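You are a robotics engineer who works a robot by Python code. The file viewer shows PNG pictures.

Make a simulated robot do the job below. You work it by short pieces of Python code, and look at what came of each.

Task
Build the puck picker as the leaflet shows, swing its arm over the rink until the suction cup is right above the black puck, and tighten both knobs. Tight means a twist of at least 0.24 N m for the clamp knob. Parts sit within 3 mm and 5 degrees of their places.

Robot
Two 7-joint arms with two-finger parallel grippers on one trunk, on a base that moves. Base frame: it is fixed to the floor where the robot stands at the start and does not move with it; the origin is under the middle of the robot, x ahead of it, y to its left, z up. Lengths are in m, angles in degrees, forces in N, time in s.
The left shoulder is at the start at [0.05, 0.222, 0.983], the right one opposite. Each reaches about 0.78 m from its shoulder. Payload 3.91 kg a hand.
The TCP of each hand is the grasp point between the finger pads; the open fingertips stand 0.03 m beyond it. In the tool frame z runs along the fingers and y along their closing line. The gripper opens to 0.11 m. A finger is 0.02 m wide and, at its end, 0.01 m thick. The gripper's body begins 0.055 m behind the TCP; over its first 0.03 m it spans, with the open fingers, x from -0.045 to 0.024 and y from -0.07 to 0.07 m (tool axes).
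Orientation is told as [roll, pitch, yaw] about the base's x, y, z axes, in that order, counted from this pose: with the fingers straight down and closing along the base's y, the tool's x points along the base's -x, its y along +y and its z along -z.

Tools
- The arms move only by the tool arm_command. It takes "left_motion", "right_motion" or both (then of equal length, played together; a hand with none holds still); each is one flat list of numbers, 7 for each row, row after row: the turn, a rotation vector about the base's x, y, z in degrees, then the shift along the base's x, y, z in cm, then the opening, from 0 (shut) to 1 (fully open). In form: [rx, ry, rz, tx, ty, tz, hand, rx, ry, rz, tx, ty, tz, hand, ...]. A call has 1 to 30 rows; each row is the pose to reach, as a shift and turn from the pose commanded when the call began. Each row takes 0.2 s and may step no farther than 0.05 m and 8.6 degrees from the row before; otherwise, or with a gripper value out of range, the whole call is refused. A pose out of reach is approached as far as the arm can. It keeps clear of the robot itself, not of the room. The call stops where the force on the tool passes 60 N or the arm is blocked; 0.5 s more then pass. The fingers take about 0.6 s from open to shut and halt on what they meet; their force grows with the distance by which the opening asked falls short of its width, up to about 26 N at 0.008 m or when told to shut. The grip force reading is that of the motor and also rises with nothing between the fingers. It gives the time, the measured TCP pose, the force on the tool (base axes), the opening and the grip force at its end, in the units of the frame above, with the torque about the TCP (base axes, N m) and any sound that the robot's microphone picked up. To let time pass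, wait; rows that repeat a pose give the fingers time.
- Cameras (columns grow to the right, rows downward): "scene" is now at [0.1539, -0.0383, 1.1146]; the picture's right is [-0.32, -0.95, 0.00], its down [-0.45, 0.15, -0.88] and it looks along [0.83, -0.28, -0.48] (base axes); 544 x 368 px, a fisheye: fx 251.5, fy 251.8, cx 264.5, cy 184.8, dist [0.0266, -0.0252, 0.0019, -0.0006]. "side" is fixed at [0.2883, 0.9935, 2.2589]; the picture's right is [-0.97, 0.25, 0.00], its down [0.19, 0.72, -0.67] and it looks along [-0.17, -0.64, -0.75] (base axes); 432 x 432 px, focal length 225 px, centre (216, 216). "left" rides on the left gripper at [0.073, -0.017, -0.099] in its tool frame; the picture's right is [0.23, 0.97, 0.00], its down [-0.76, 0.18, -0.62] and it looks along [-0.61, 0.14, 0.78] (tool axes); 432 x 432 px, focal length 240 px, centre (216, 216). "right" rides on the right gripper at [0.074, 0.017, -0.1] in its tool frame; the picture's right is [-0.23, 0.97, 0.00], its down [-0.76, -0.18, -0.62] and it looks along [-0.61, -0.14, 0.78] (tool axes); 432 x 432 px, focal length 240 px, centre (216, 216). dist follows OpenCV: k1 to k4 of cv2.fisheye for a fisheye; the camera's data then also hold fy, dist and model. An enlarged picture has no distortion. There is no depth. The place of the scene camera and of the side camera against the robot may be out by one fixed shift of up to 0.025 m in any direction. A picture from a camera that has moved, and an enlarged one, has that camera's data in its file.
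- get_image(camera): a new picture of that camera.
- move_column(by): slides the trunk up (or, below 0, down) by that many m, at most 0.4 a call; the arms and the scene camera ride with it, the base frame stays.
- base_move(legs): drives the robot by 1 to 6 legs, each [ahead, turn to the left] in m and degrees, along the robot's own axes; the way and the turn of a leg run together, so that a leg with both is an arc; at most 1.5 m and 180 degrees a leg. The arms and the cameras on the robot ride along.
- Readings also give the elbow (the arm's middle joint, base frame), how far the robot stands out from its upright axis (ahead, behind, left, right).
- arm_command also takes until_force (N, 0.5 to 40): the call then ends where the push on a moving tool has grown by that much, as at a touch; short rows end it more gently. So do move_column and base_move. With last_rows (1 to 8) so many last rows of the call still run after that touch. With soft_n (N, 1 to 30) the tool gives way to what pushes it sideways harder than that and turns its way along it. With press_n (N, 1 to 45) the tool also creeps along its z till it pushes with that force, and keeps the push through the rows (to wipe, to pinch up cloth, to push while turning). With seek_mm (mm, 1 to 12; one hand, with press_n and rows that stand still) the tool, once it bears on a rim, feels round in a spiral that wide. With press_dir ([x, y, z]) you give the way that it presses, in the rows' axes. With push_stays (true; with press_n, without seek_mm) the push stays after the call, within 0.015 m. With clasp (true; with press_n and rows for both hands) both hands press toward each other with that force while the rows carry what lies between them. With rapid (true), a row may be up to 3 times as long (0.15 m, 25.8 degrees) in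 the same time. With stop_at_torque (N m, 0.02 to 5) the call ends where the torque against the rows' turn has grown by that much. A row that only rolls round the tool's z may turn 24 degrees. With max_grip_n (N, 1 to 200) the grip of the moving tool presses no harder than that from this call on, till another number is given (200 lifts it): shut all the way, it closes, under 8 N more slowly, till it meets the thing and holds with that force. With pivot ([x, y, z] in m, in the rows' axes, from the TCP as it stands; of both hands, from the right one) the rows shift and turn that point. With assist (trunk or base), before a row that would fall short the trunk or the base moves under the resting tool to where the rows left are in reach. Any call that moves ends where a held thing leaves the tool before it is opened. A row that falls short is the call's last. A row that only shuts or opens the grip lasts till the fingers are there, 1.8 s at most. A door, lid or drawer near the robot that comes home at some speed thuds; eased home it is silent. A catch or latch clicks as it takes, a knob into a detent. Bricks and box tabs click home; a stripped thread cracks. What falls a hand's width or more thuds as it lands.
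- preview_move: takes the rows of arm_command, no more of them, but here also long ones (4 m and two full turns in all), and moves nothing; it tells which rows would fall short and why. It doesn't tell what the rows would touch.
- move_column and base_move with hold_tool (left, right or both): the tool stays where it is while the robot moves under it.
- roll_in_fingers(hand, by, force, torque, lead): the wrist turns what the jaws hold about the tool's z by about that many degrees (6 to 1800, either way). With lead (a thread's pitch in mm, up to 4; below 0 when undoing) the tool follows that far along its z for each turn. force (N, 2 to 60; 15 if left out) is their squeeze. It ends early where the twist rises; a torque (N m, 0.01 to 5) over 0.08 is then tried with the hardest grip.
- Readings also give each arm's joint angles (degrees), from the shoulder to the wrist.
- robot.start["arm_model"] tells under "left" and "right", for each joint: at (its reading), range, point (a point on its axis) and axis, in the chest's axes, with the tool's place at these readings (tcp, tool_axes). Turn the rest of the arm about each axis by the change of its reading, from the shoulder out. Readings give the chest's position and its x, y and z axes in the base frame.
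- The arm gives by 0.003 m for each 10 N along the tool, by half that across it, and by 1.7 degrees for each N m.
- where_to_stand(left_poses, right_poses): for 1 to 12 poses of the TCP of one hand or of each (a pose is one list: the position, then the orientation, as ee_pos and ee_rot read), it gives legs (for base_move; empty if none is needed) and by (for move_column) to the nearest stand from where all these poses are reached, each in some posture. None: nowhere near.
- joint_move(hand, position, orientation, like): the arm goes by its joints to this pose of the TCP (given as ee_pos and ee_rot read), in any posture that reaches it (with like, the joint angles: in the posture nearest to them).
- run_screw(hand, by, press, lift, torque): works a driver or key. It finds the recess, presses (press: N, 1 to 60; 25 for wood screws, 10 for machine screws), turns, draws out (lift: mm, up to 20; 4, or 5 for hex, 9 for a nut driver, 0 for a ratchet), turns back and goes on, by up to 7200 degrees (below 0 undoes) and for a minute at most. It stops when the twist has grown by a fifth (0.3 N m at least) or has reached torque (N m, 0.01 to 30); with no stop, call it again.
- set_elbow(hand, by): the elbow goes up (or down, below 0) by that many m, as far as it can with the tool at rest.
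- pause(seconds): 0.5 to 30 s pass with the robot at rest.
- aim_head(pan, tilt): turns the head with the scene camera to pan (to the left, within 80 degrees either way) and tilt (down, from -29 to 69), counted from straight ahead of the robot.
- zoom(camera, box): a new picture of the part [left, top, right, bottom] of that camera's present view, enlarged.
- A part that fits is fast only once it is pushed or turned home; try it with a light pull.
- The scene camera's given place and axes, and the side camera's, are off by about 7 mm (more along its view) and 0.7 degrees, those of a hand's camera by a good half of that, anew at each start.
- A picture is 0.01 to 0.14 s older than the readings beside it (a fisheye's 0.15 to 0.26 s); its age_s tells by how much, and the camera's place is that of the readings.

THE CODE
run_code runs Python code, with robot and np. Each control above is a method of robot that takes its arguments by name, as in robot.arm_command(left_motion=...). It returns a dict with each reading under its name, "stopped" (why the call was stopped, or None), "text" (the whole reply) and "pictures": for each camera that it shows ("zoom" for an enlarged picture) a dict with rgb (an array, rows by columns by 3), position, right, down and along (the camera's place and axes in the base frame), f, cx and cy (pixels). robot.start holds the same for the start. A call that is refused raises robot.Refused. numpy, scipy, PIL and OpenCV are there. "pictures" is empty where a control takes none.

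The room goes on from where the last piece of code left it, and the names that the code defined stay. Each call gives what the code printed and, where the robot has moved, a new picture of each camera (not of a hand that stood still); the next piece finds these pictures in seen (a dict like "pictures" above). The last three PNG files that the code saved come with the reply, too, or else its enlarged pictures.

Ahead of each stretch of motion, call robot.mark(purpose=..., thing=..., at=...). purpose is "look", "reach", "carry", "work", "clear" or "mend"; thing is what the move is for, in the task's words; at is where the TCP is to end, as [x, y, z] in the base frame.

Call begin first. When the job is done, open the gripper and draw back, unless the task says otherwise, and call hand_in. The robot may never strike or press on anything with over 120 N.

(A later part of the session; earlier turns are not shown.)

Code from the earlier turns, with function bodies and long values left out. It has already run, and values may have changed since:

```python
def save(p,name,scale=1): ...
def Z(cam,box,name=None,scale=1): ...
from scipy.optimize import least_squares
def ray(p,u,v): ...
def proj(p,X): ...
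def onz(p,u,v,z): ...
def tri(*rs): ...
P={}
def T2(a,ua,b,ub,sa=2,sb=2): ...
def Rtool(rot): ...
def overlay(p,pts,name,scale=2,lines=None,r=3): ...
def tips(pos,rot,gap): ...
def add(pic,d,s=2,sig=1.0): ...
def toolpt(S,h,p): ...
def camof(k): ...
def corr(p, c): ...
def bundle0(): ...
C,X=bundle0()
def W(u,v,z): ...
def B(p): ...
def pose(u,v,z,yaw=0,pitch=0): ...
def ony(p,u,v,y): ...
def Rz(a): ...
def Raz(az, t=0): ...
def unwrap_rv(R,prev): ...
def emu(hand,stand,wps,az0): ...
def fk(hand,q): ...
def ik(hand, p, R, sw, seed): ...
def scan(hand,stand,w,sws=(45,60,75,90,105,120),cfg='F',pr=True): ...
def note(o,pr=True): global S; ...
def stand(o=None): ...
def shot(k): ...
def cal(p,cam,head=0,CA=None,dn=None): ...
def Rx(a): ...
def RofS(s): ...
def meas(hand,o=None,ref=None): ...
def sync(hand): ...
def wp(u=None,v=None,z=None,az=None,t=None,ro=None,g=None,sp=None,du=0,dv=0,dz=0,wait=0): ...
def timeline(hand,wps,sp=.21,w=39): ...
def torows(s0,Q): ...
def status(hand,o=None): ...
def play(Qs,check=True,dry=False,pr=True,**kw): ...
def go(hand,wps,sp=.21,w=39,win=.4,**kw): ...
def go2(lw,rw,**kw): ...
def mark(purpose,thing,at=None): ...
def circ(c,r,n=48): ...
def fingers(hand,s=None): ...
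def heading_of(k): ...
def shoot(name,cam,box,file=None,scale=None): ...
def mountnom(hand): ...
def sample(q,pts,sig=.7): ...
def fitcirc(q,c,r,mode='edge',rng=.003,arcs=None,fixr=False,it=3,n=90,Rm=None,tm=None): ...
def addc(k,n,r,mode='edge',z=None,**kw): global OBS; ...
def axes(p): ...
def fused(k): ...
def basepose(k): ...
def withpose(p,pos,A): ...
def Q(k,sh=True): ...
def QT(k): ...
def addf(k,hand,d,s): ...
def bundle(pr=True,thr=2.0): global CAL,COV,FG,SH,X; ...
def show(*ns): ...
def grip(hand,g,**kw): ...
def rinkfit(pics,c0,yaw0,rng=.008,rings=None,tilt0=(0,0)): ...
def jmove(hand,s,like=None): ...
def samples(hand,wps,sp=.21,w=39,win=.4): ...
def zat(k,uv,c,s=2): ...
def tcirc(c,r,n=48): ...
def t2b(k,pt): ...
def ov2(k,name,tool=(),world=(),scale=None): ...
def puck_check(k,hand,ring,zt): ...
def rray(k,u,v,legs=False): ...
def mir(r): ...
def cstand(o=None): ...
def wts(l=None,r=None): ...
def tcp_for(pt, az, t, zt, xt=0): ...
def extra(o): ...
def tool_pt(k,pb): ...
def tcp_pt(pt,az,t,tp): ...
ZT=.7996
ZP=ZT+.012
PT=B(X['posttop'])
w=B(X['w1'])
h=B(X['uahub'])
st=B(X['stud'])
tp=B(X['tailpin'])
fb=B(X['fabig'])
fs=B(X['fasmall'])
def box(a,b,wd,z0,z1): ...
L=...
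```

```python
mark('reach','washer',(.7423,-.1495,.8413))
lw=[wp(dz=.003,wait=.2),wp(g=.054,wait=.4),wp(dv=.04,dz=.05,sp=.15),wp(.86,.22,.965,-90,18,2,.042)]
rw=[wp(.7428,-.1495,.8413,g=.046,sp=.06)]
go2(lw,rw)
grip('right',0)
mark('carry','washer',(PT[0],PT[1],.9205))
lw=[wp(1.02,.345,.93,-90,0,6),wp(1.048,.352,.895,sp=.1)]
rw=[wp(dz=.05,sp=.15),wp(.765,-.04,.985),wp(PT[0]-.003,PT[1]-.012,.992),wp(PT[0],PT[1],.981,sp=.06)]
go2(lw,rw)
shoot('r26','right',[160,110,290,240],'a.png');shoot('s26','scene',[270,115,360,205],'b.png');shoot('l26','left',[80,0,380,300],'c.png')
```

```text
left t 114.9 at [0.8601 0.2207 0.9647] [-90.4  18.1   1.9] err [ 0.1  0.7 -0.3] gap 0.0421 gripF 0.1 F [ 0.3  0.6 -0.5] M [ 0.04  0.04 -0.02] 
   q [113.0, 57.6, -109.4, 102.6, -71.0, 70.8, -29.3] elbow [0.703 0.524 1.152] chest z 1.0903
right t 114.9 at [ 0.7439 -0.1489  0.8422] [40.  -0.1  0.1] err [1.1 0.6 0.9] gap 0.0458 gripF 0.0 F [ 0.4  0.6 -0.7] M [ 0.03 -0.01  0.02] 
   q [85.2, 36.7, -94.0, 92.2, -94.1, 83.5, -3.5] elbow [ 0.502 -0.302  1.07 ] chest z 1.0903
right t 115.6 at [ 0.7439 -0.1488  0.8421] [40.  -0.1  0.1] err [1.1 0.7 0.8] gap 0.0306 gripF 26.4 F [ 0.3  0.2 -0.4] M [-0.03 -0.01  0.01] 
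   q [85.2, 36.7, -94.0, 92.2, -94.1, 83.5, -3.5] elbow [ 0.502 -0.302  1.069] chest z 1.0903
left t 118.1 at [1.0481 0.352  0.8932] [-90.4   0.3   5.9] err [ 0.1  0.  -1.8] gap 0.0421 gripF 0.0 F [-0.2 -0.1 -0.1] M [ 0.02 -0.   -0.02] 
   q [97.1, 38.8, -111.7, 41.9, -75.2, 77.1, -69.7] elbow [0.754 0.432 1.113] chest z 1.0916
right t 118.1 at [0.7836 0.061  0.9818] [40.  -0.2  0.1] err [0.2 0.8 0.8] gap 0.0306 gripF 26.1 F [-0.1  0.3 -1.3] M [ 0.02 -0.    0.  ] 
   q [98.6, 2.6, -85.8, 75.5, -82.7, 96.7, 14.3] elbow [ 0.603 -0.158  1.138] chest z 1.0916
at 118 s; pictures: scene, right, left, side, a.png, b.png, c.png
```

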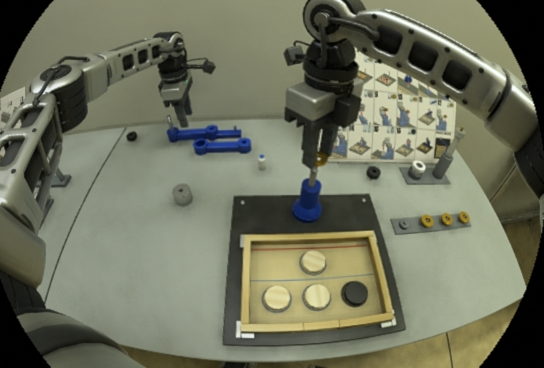

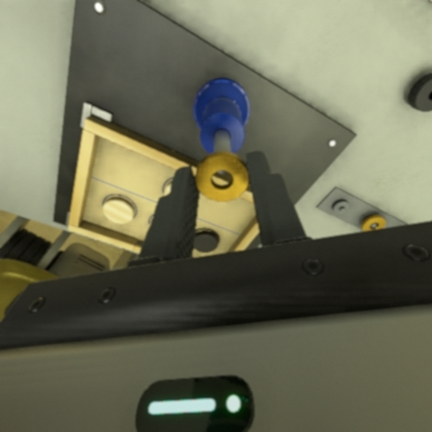

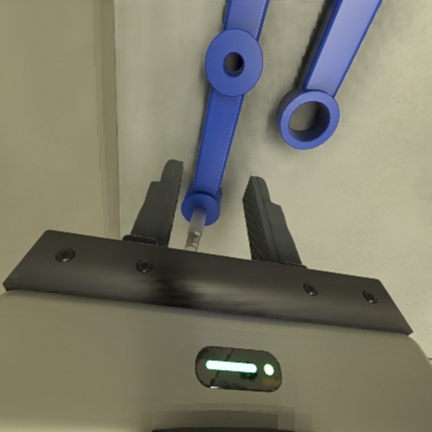

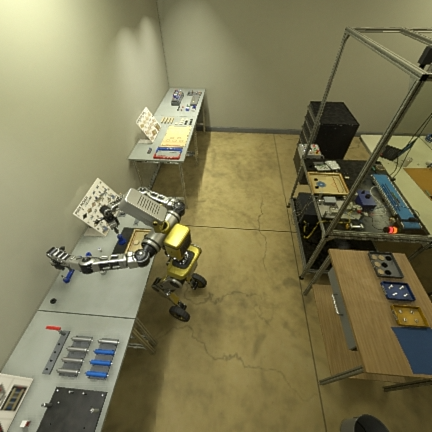

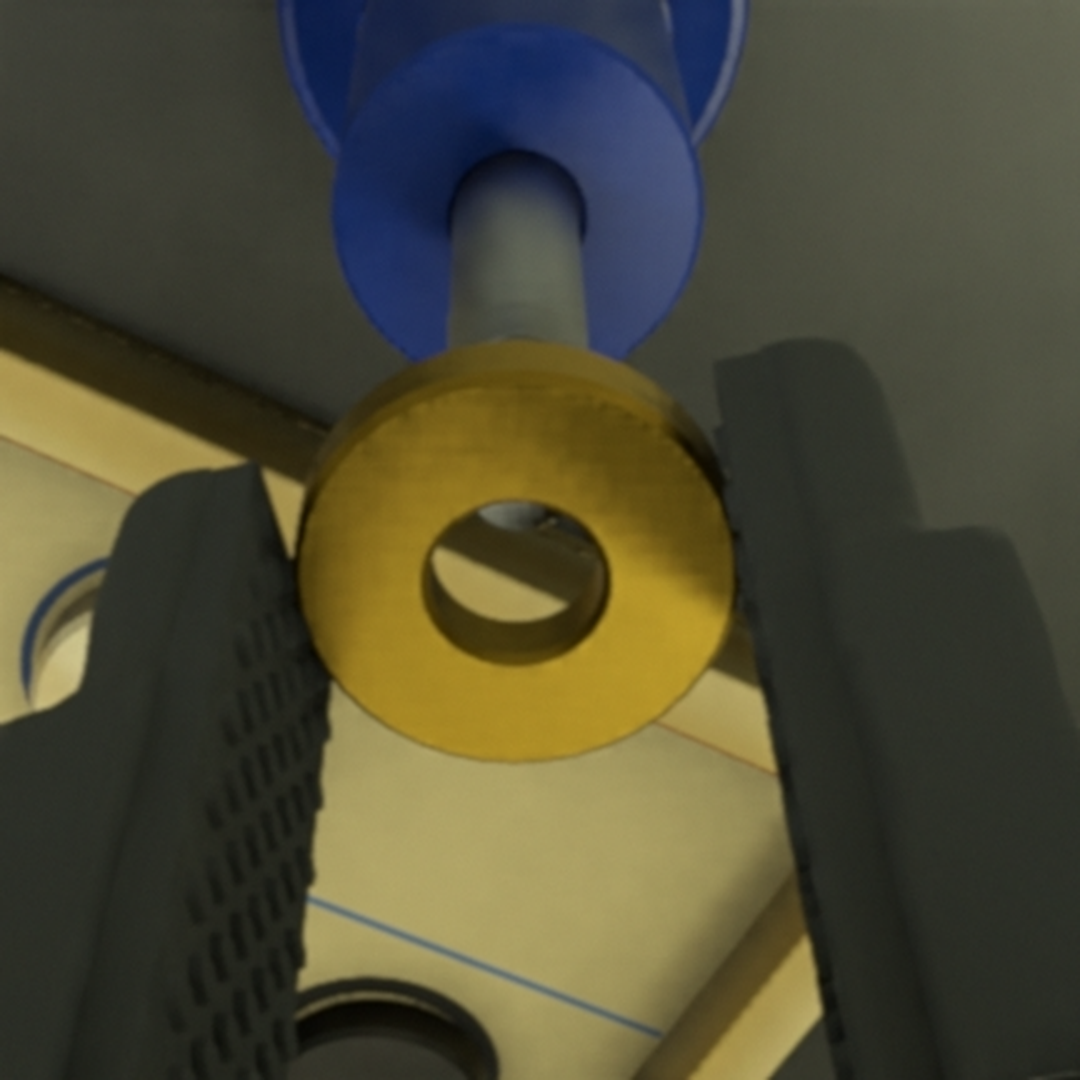

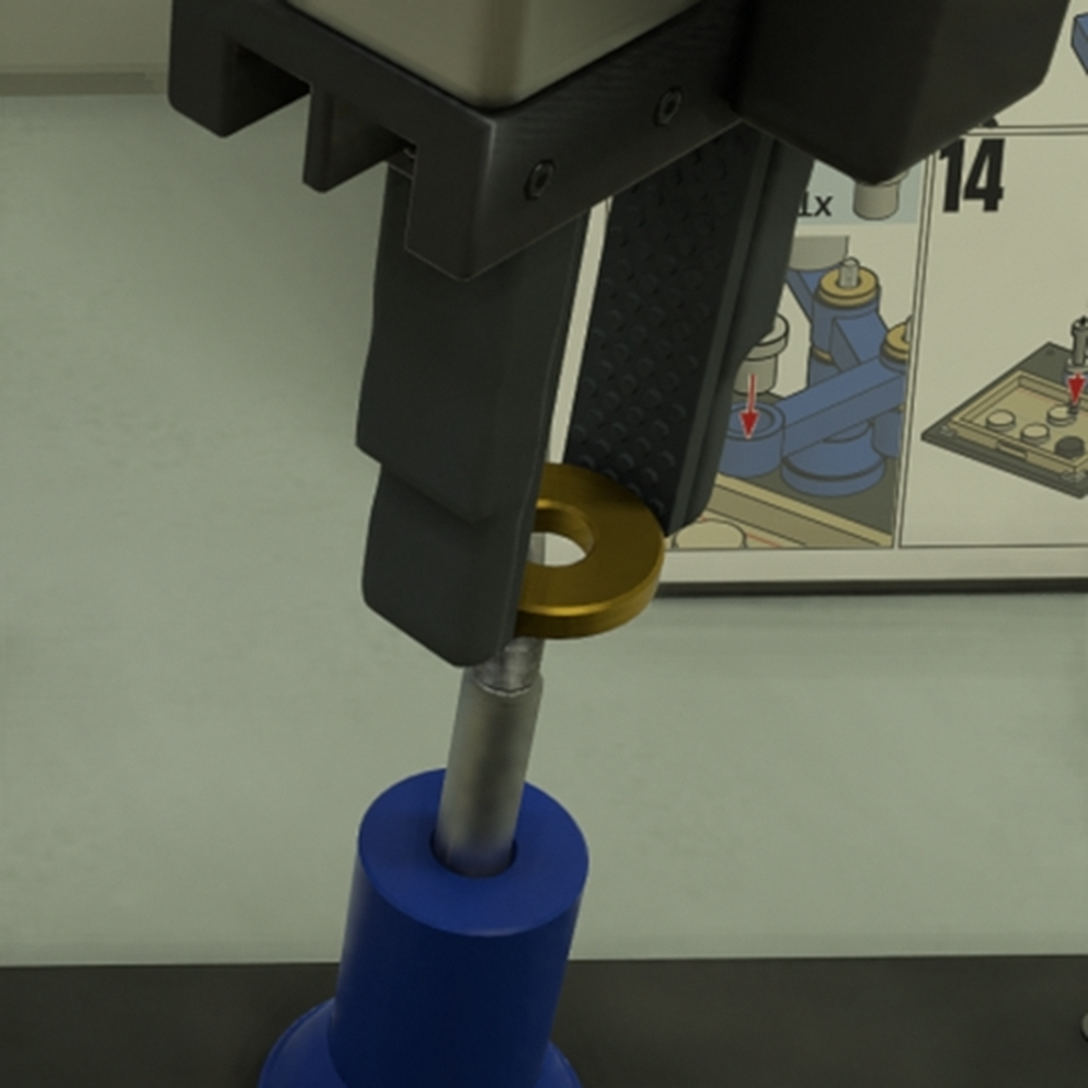

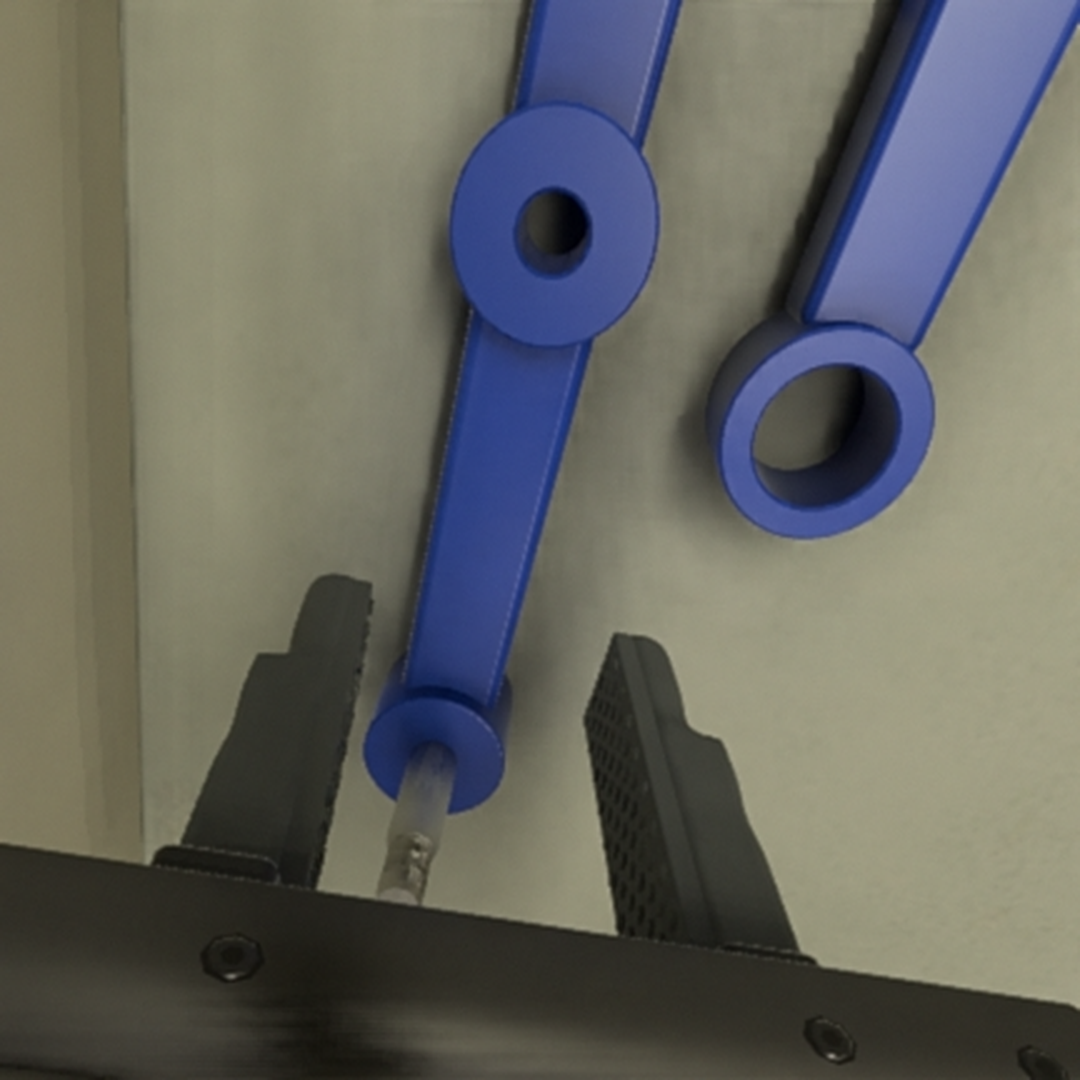

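```python
ZS=ZP+.080
zw=meas('right')[2]-(.8418-.818);q=Q('r26')
cw_,r,e,_=fitcirc(q,[PT[0],PT[1],zw],.0068,'up',rng=.002);print('bore',cw_,r,e)
co,r,e,_=fitcirc(q,[PT[0],PT[1],zw],.0158,'edge',rng=.001,arcs=[(150,290)]);print('outer far',co,r,e)
cs,r,e,_=fitcirc(q,[PT[0],PT[1],ZS],.0178,'edge',rng=.002,arcs=[(-80,160)]);print('sleeve top',cs,r,e)
cp,r,e,_=fitcirc(q,PT,.0045,'edge',rng=.001,arcs=[(180,260)],fixr=True);print('post tip',cp,r,e)
qs=Q('s26')
cw2,r,e,_=fitcirc(qs,[PT[0],PT[1],zw],.0155,'edge',rng=.001,arcs=[(170,345)]);print('scene washer',cw2,r,e)
cs2,r,e,_=fitcirc(qs,[PT[0],PT[1],ZS],.0178,'edge',rng=.002,arcs=[(20,320)]);print('scene sleeve',cs2,r,e)
q=Q('l26')
for n,r0 in(('uahub',.0067),('fabig',.0125)): addc('l26',n,r0,'up',rng=.002)
print('elbow boss',fitcirc(q,[*B(X['stud'])[:2],ZT+.03],.018,'edge',rng=.002,arcs=[(120,60)])[:3])
print('bench back edge',B(onz(q,128/2.5,300/2.5,ZT)),B(onz(q,143/2.5,800/2.5,ZT)))
ov2('r26','a.png',world=[circ(cw_,.0068),circ(cs,.0178),circ([cs[0],cs[1],PT[2]],.0045)])
```

```text
bore [0.7827 0.0605 0.958 ] 0.006756219762513392 0.026472490990081966
outer far [0.7827 0.0605 0.958 ] 0.015508430147333298 0.04271265045112903
sleeve top [0.7845 0.061  0.8916] 0.0176407563266648 0.09746709796366188
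post tip [0.7846 0.0614 0.9454] 0.0045 0.15371793898913844
scene washer [0.7817 0.0582 0.958 ] 0.015627916067341152 0.10146440337208823
scene sleeve [0.7825 0.06   0.8916] 0.017892534645200523 0.027215993179445508
l26 uahub [0.05 0.29] r 6.7 res 0.045
l26 fabig [1.98 0.7 ] r 13.84 res 0.067
elbow boss (array([1.0564, 0.4039, 0.8296]), np.float64(0.017971583022292903), 0.10399753125002811)
bench back edge [1.1436 0.3241 0.7996] [1.144  0.4688 0.7996]
at 118 s; pictures: a.png
```

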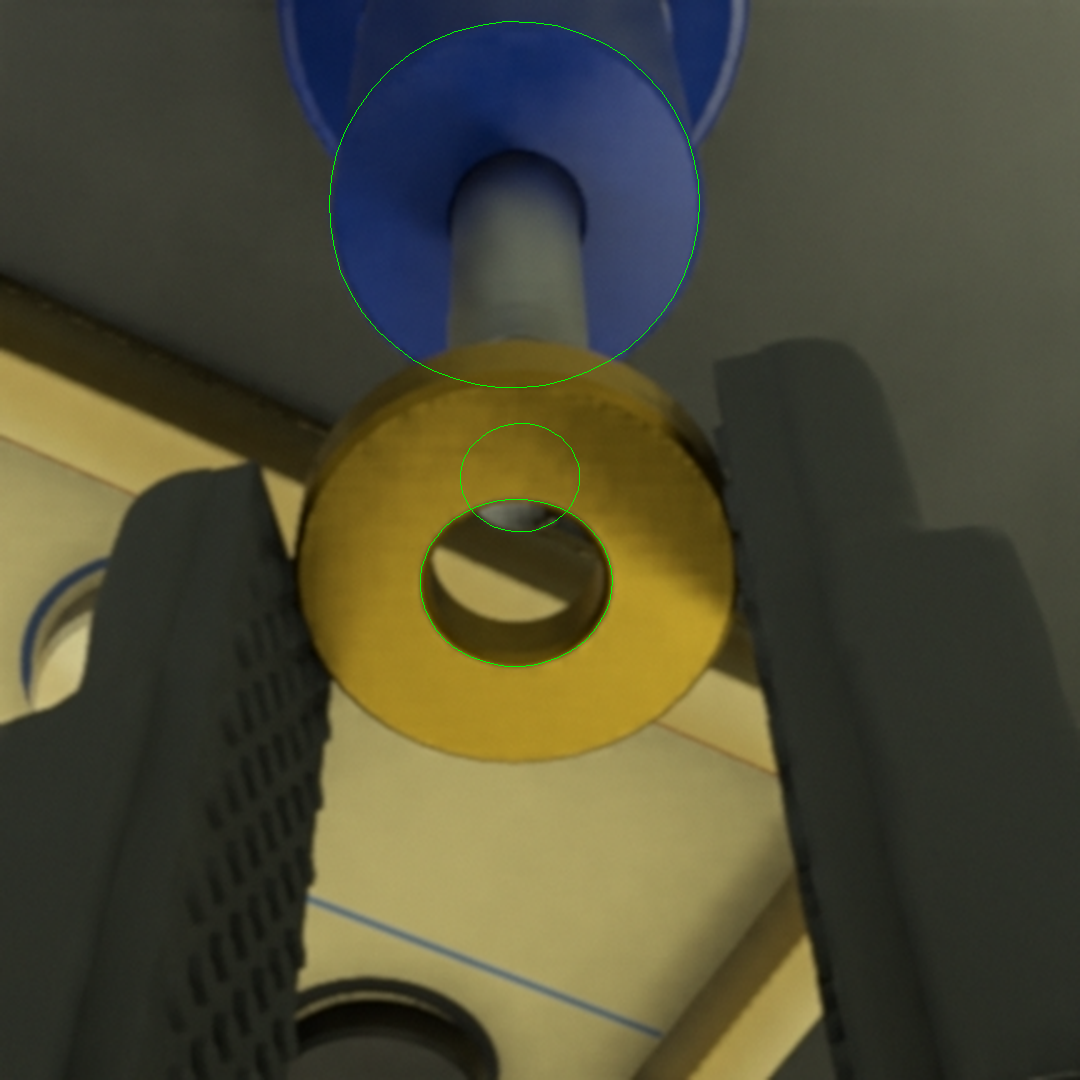

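```python
o=go('right',[wp(du=.0016,dv=.001,dz=-.002,sp=.015),wp(z=.917,sp=.026)],until_force=5)
shoot('s27','scene',[270,135,360,225],'b.png')
```

```text
>> stopped in row 15 (right hand): the force on the tool changed by as much as was asked; the commanded pose now lies on the row's line, as far along as the tool got []
right t 121.8 at [0.7847 0.0609 0.9224] [40.  -0.1  0.1] err [0. 0. 0.] gap 0.0306 gripF 25.9 F [0.3 0.6 0.8] M [ 0.01  0.03 -0.01] 
   q [92.9, 3.1, -89.8, 77.2, -87.1, 91.1, 14.9] elbow [ 0.602 -0.165  1.106] chest z 1.0915
at 122 s; pictures: scene, right, side, b.png
```

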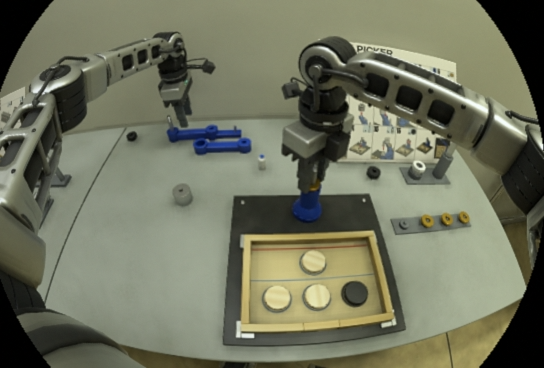

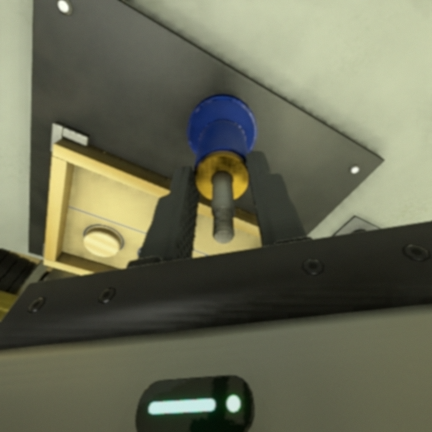

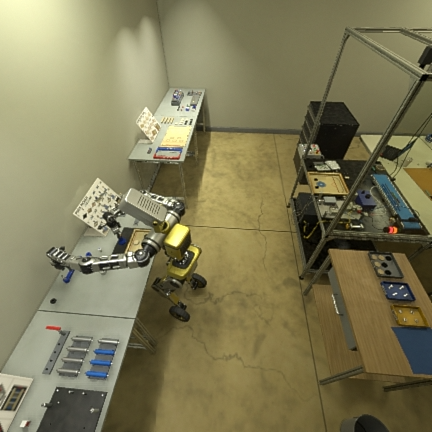

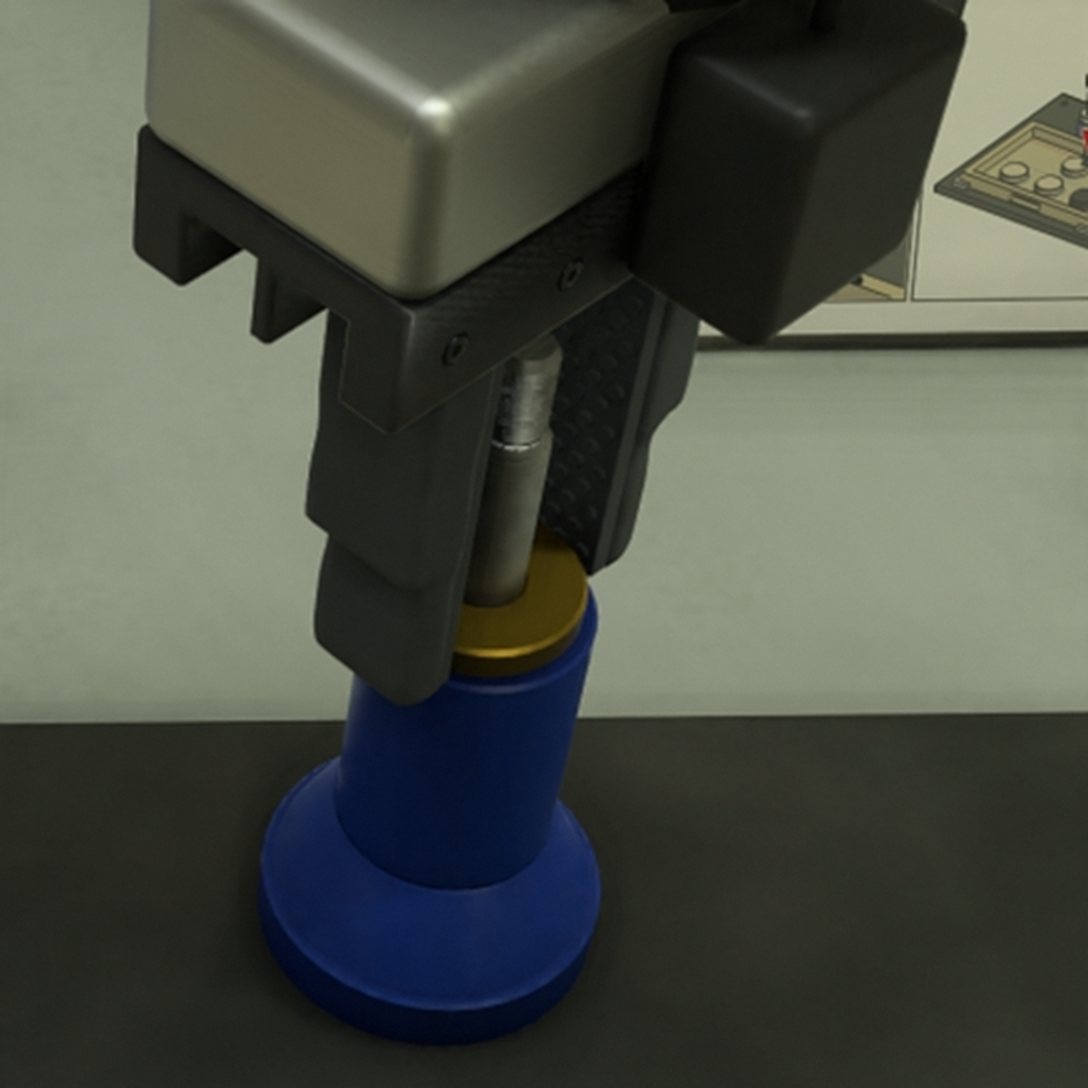

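```python
w2=B(X['w2']);h=B(X['uahub'])
mark('reach','upper arm link',(1.0543,.352,.8345))
rw=[wp(g=.046,wait=.4),wp(dz=.04,sp=.15),wp(.76,.02,.995),wp(w2[0],w2[1]+.03,.92),wp(w2[0],w2[1],.885,sp=.12)]
lw=[wp(wait=1.4),wp(1.0543,.352,.86,-90,g=.038,sp=.08),wp(z=.8352,sp=.06)]
go2(lw,rw)
grip('left',0)
mark('carry','upper arm link',(.748,.008,.9325))
go('left',[wp(du=-.003,dz=.045,ro=3,sp=.1)])
shoot('l28','left',[100,0,360,260],'a.png');shoot('s28','scene',[155,95,255,175],'b.png')
```

```text
left t 125.3 at [1.055  0.3506 0.8338] [-90.4   0.3   6. ] err [ 0.7 -1.4 -1.4] gap 0.038 gripF 0.0 F [-1.1 -0.4 -1. ] M [ 0.01 -0.03  0.  ] 
   q [89.0, 35.1, -110.5, 34.3, -74.3, 71.8, -73.1] elbow [0.762 0.413 1.08 ] chest z 1.0916
right t 125.3 at [ 0.7425 -0.2086  0.8865] [40.  -0.2  0.1] err [0.1 1.2 1.5] gap 0.0458 gripF 0.1 F [-0.9  0.3 -0.3] M [-0.01  0.04  0.04] 
   q [87.6, 42.6, -89.4, 88.8, -91.6, 89.1, -13.2] elbow [ 0.477 -0.319  1.083] chest z 1.0916
left t 125.8 at [1.0542 0.3505 0.8345] [-90.4   0.4   5.9] err [-0.1 -1.5 -0.7] gap 0.0234 gripF 26.2 F [-0.5 -0.2  0.8] M [-0.01  0.05  0.04] 
   q [89.0, 35.1, -110.5, 34.3, -74.3, 71.9, -73.1] elbow [0.757 0.416 1.08 ] chest z 1.0916
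left t 127.2 at [1.052  0.3521 0.8804] [-90.5   0.2   2.8] err [0.7 0.1 0.2] gap 0.0234 gripF 26.4 F [ 1.   0.  -1.7] M [ 0.   -0.01 -0.03] 
   q [92.9, 33.3, -109.7, 30.0, -73.5, 80.5, -75.8] elbow [0.765 0.405 1.099] chest z 1.0916
at 127 s; pictures: scene, right, left, side, a.png, b.png
```

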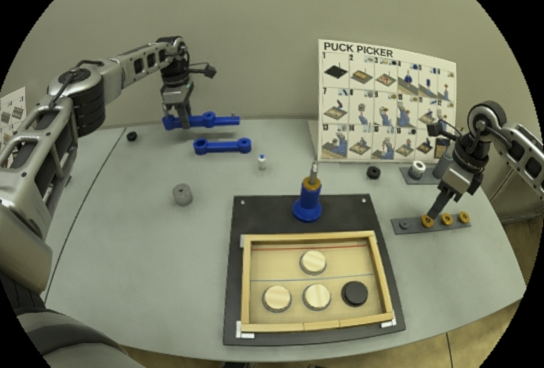

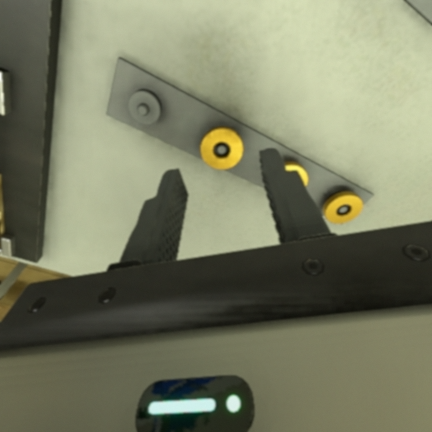

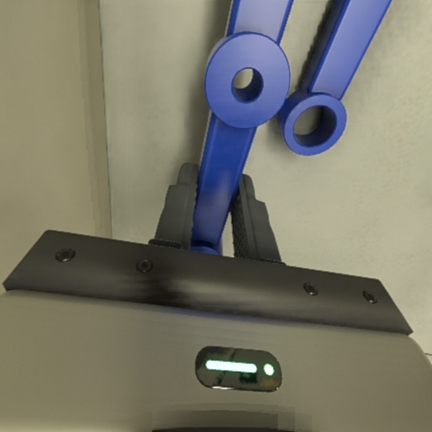

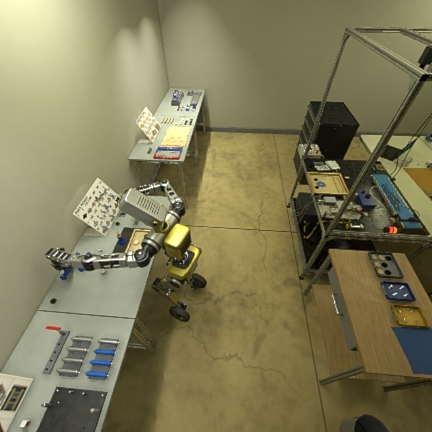

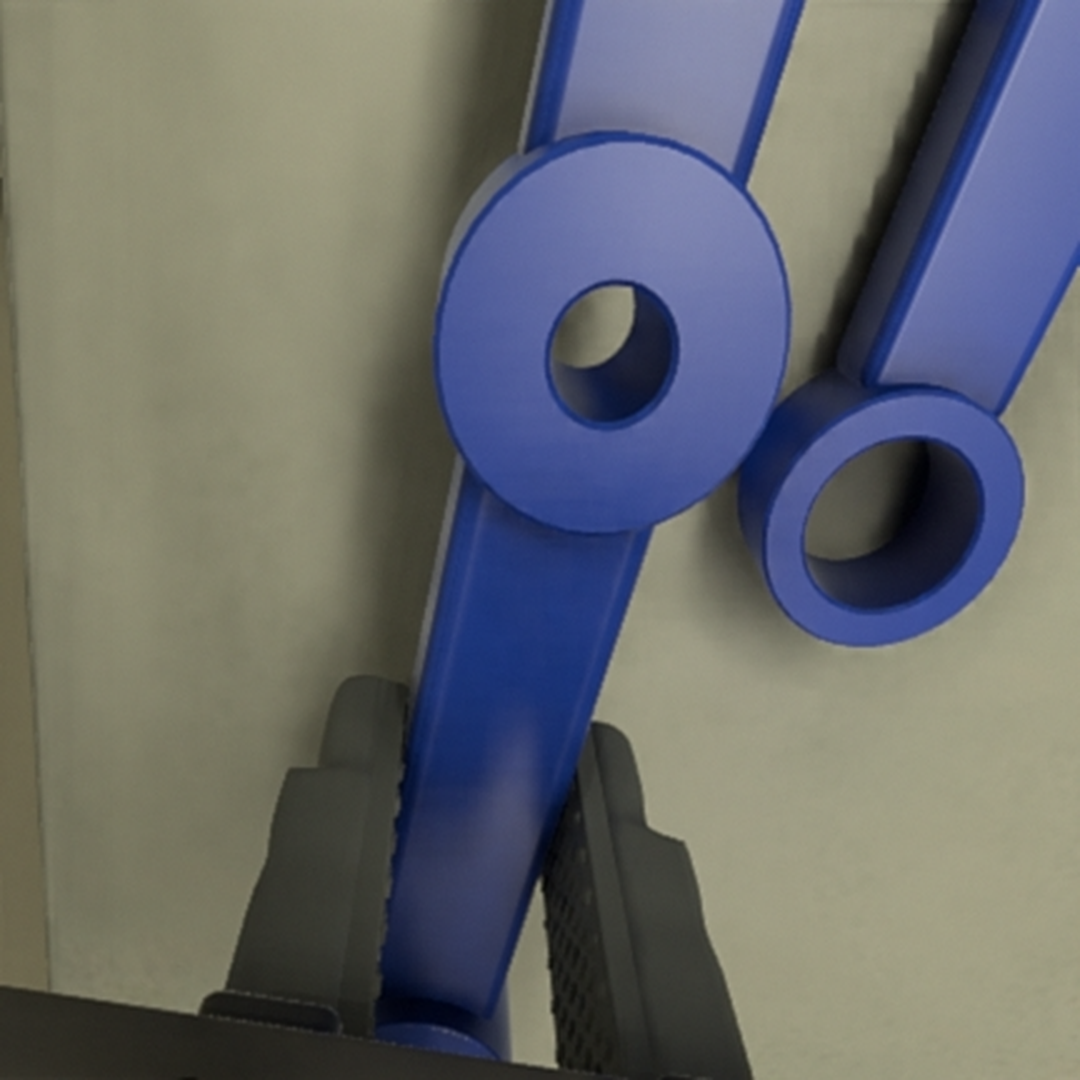

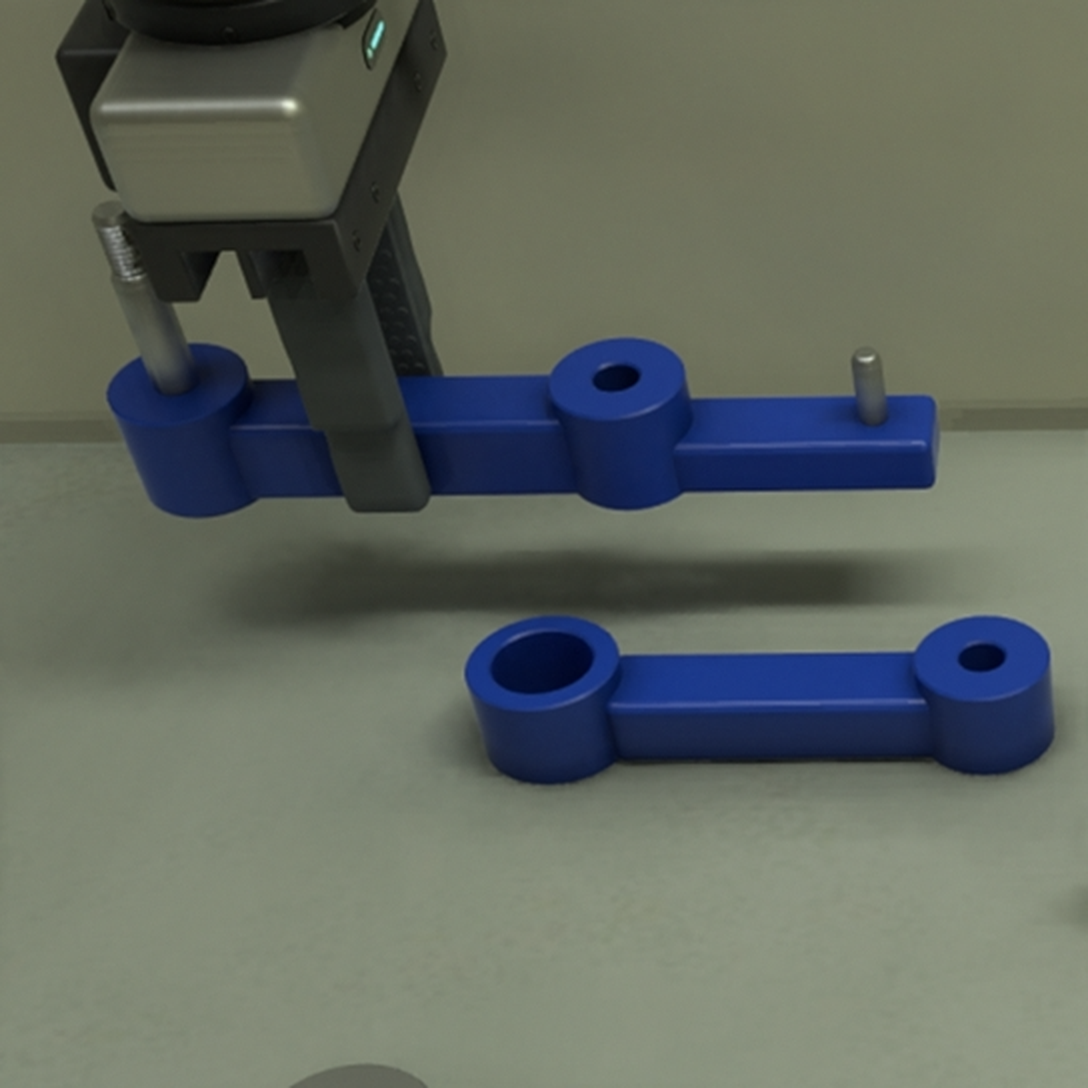

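```python
import inspect
status('left');status('right')
shoot('l29','left',[0,0,432,432],'a.png',2)
shoot('l29z','left',[110,90,290,270],'b.png')
shoot('s29','scene',[0,0,544,368],'c.png')
print(P['l29']['rgb'].shape,P['l29z']['rgb'].shape)
```

```text
left t 127.2 at [1.052  0.3521 0.8804] [-90.5   0.2   2.8] err [0.7 0.1 0.2] gap 0.0234 gripF 26.4 F [ 1.   0.  -1.7] M [ 0.   -0.01 -0.03] 
   q [92.9, 33.3, -109.7, 30.0, -73.5, 80.5, -75.8] elbow [0.765 0.405 1.099] chest z 1.0916
right t 127.2 at [ 0.7427 -0.2081  0.8868] [40.  -0.1  0.1] err [0.4 1.7 1.8] gap 0.0458 gripF 0.1 F [-0.5 -0.6  0.6] M [ 0.01 -0.02  0.02] 
   q [87.7, 42.6, -89.4, 88.8, -91.6, 89.1, -13.1] elbow [ 0.477 -0.319  1.083] chest z 1.0916
(432, 432, 3) (432, 432, 3)
at 127 s; pictures: a.png, b.png, c.png
```

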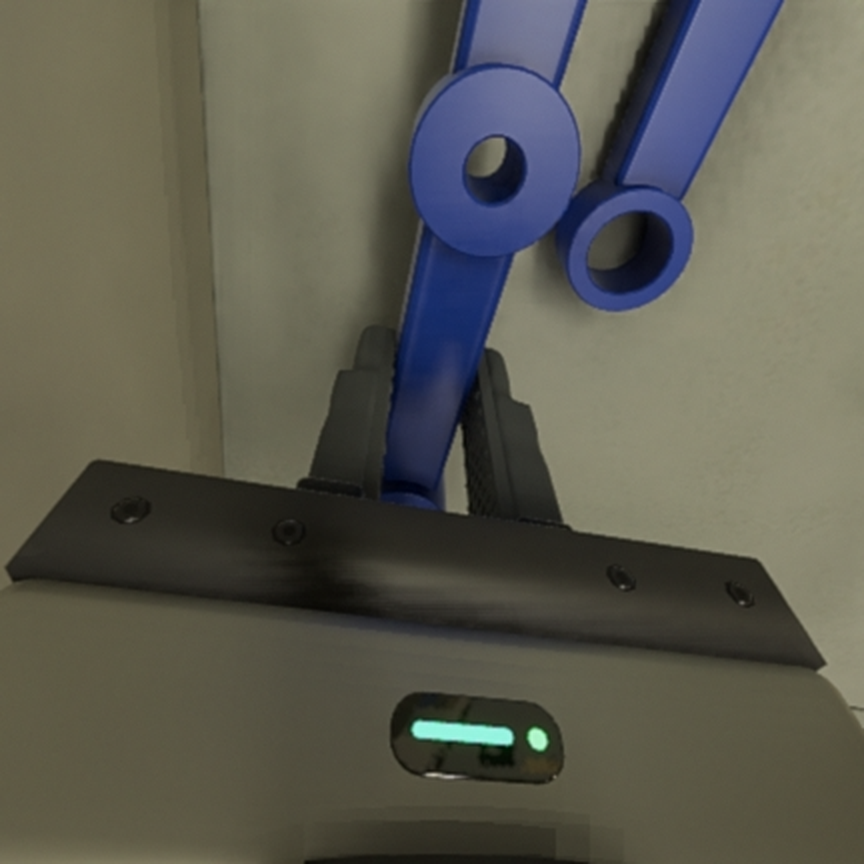

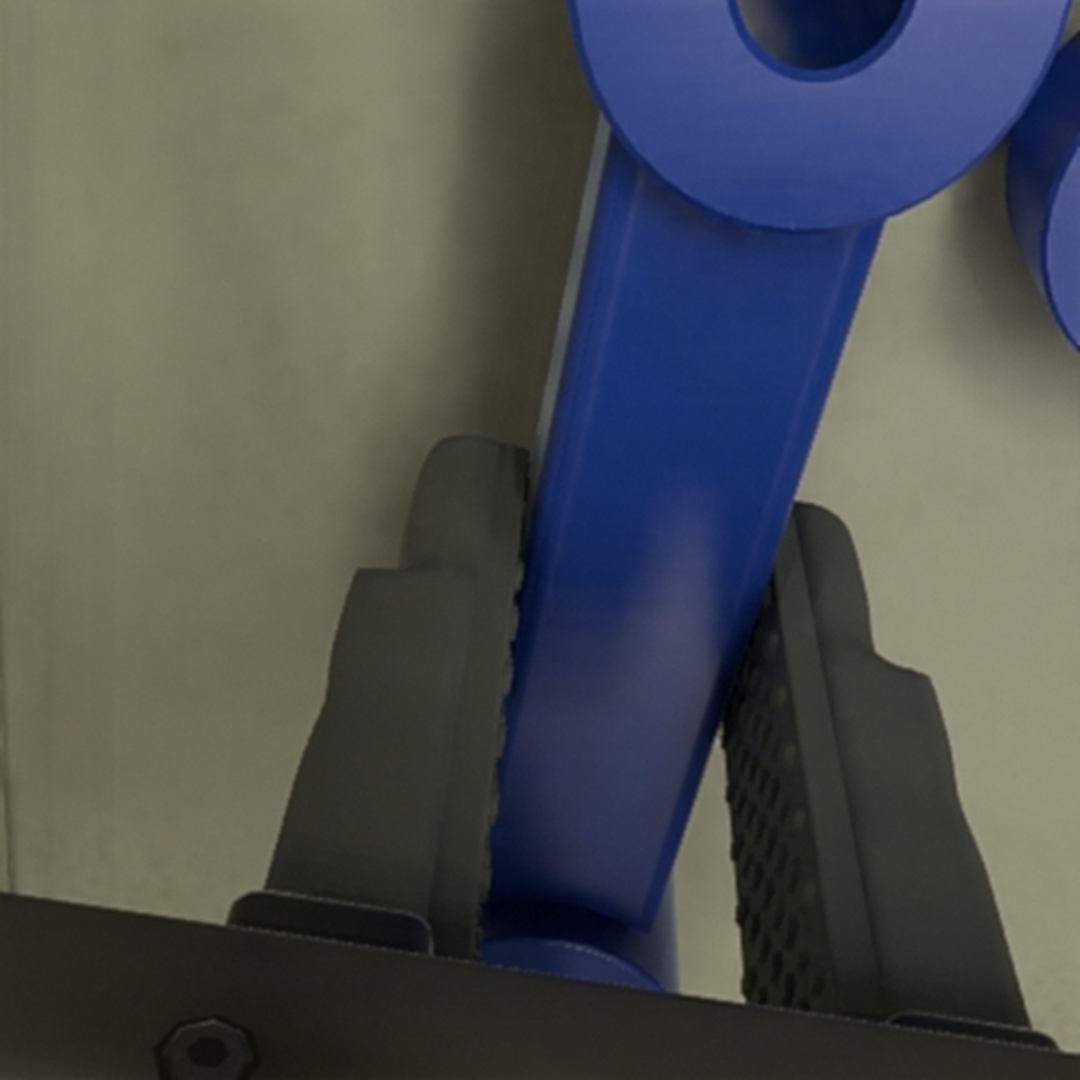

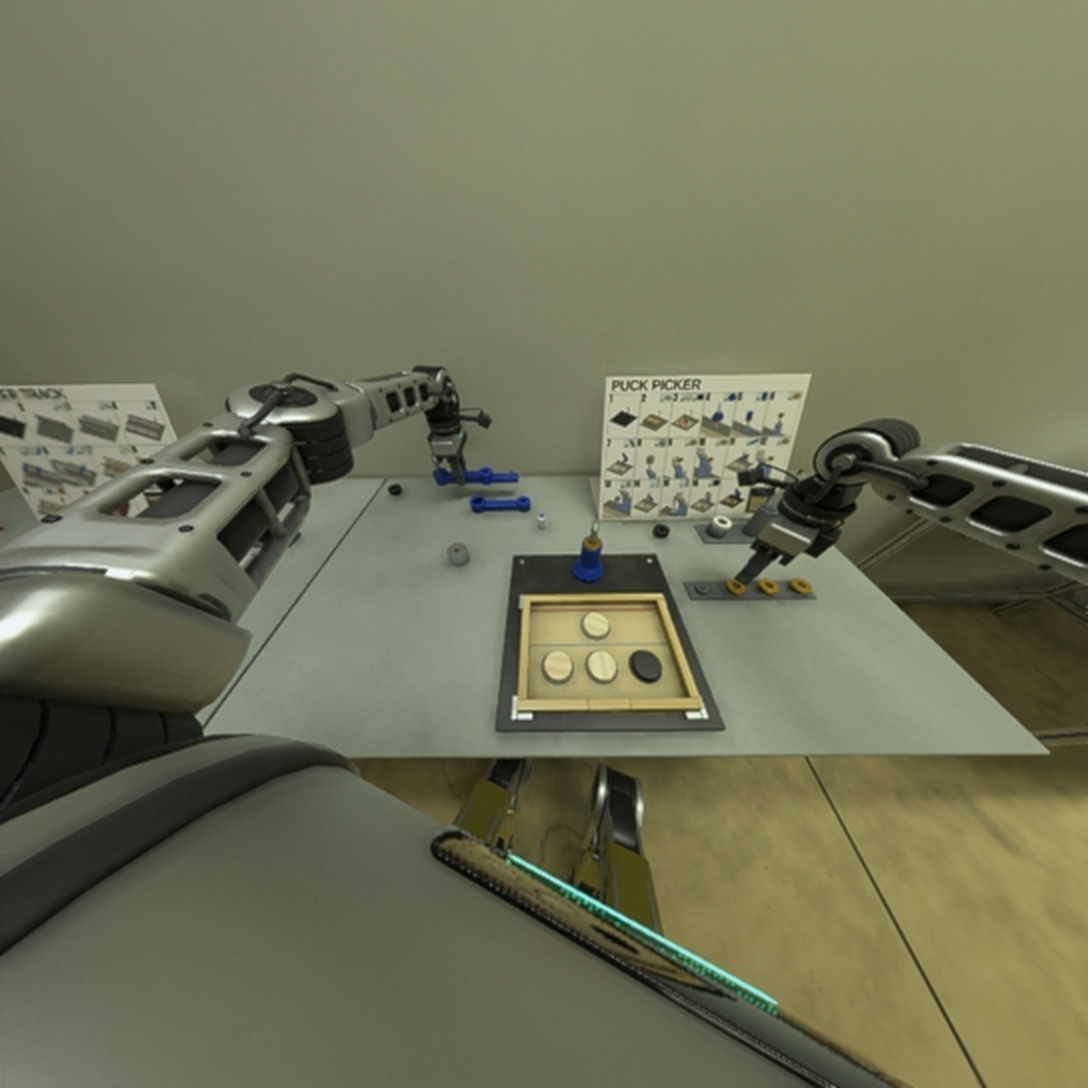

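```python
shoot('l29h','left',[195,20,300,135],'a.png')
I3=np.eye(3)
q=QT('l29h')
print(q['position'],q['along'])
# fit outer top circle
for z in [0.002,0.004,0.006]:
    c0=onz(q,216,215,z)
    c,r,res,e=fitcirc(q,c0,0.018,'edge',.003,Rm=I3)
    c2,r2,res2,e=fitcirc(q,c,0.007,'edge',.002,Rm=I3)
    print(z,c.round(4),round(r,5),res,'|',c2.round(4),round(r2,5),res2)
shoot('s29z','scene',[205,140,285,200],'b.png')
```

```text
[ 0.0789 -0.0178 -0.1093] [-0.6057  0.1421  0.7829]
0.002 [0.0626 0.     0.002 ] 0.01732 0.07384199982812638 | [ 0.0626 -0.0002  0.002 ] 0.00675 0.008341408856246853
0.004 [0.0623 0.0004 0.004 ] 0.01763 0.07069614565250772 | [0.0623 0.0001 0.004 ] 0.00688 0.008590098135716727
0.006 [0.062  0.0007 0.006 ] 0.01795 0.0764722462650684 | [0.062  0.0004 0.006 ] 0.007 0.009184962092369069
at 127 s; pictures: a.png, b.png
```

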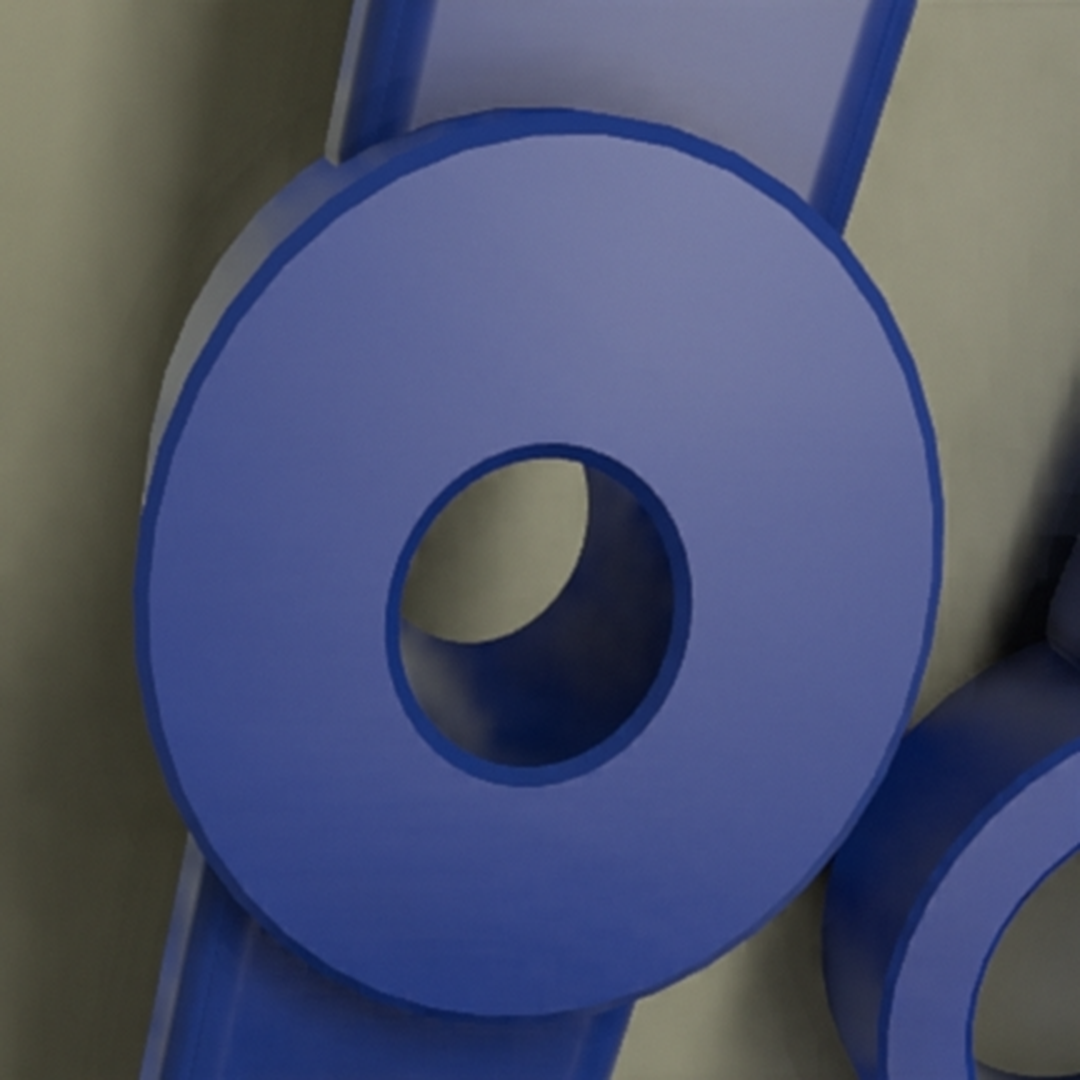

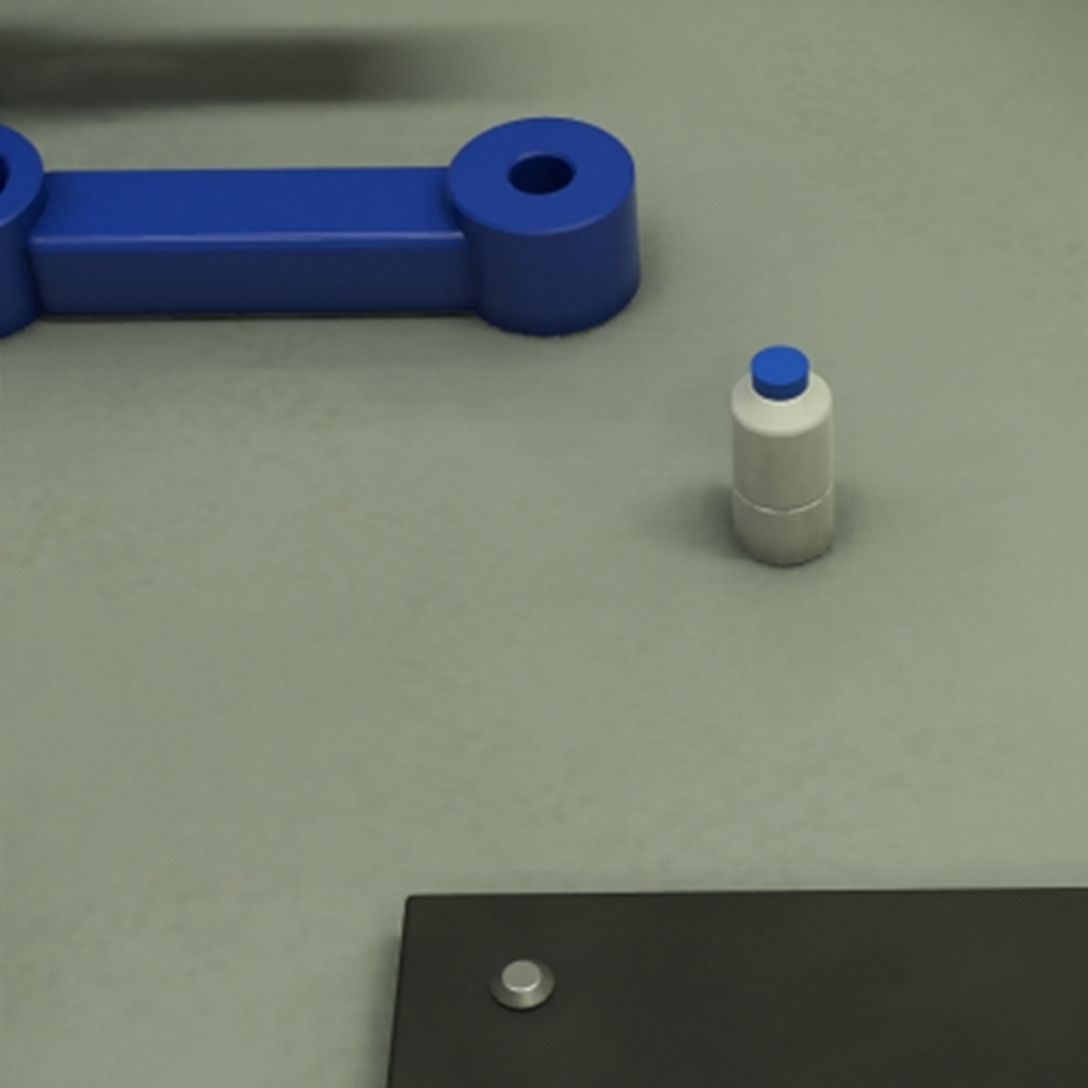

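```python
q=QT('l29h')
zt=0.005
c0=onz(q,216,245,zt)
ct,rt,res,e=fitcirc(q,c0,0.0075,'up',.0012,Rm=I3); print('top chamfer outer',ct.round(5),rt,res)
# bottom rim points picked by strongest edge
pts=np.array([[403,621],[430,636],[470,644],[510,638],[550,614],[575,578],[588,530],[585,470]])/2.5
for zb in [0.034,0.035]:
    E=np.array([onz(q,a,b,zb) for a,b in pts])
    f=least_squares(lambda x:np.linalg.norm(E[:,:2]-x[:2],axis=1)-x[2],[.062,0,.0067]);print(zb,f.x.round(5),np.abs(f.fun).max())
    cb,rb,res,e=fitcirc(q,[f.x[0],f.x[1],zb],f.x[2],'down',.001,arcs=[(80,200)],Rm=I3);print('   ',cb.round(5),rb,res)
    cb,rb,res,e=fitcirc(q,[f.x[0],f.x[1],zb],0.0067,'down',.001,arcs=[(80,200)],fixr=True,Rm=I3);print('   ',cb.round(5),rb,res)
ov2('l29h','a.png',tool=[tcirc([ct[0],ct[1],zt+.0007],.0067),tcirc([ct[0],ct[1],zt+.0293],.0067),tcirc([ct[0],ct[1],zt+.0293],.018),tcirc([ct[0],ct[1],zt+.0007],.018)])
print(P['s28']['rgb'].shape)
save(P['s28'],'b.png',2)
```

```text
top chamfer outer [0.0622 0.0003 0.005 ] 0.006940744216316159 0.008029735995031088
0.034 [0.062  0.0001 0.0062] 0.00011557915495222486
    [ 0.0621 -0.0001  0.034 ] 0.006228496501211702 0.005919028147902475
    [ 0.0625 -0.0005  0.034 ] 0.0067 0.04369902237679867
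0.035 [0.0619 0.0003 0.0063] 0.00011638473755938919
    [0.062 0.    0.035] 0.00627181480147486 0.006109349545225032
    [ 0.0623 -0.0003  0.035 ] 0.0067 0.03963538110152067
(544, 544, 3)
at 127 s; pictures: a.png, b.png
```

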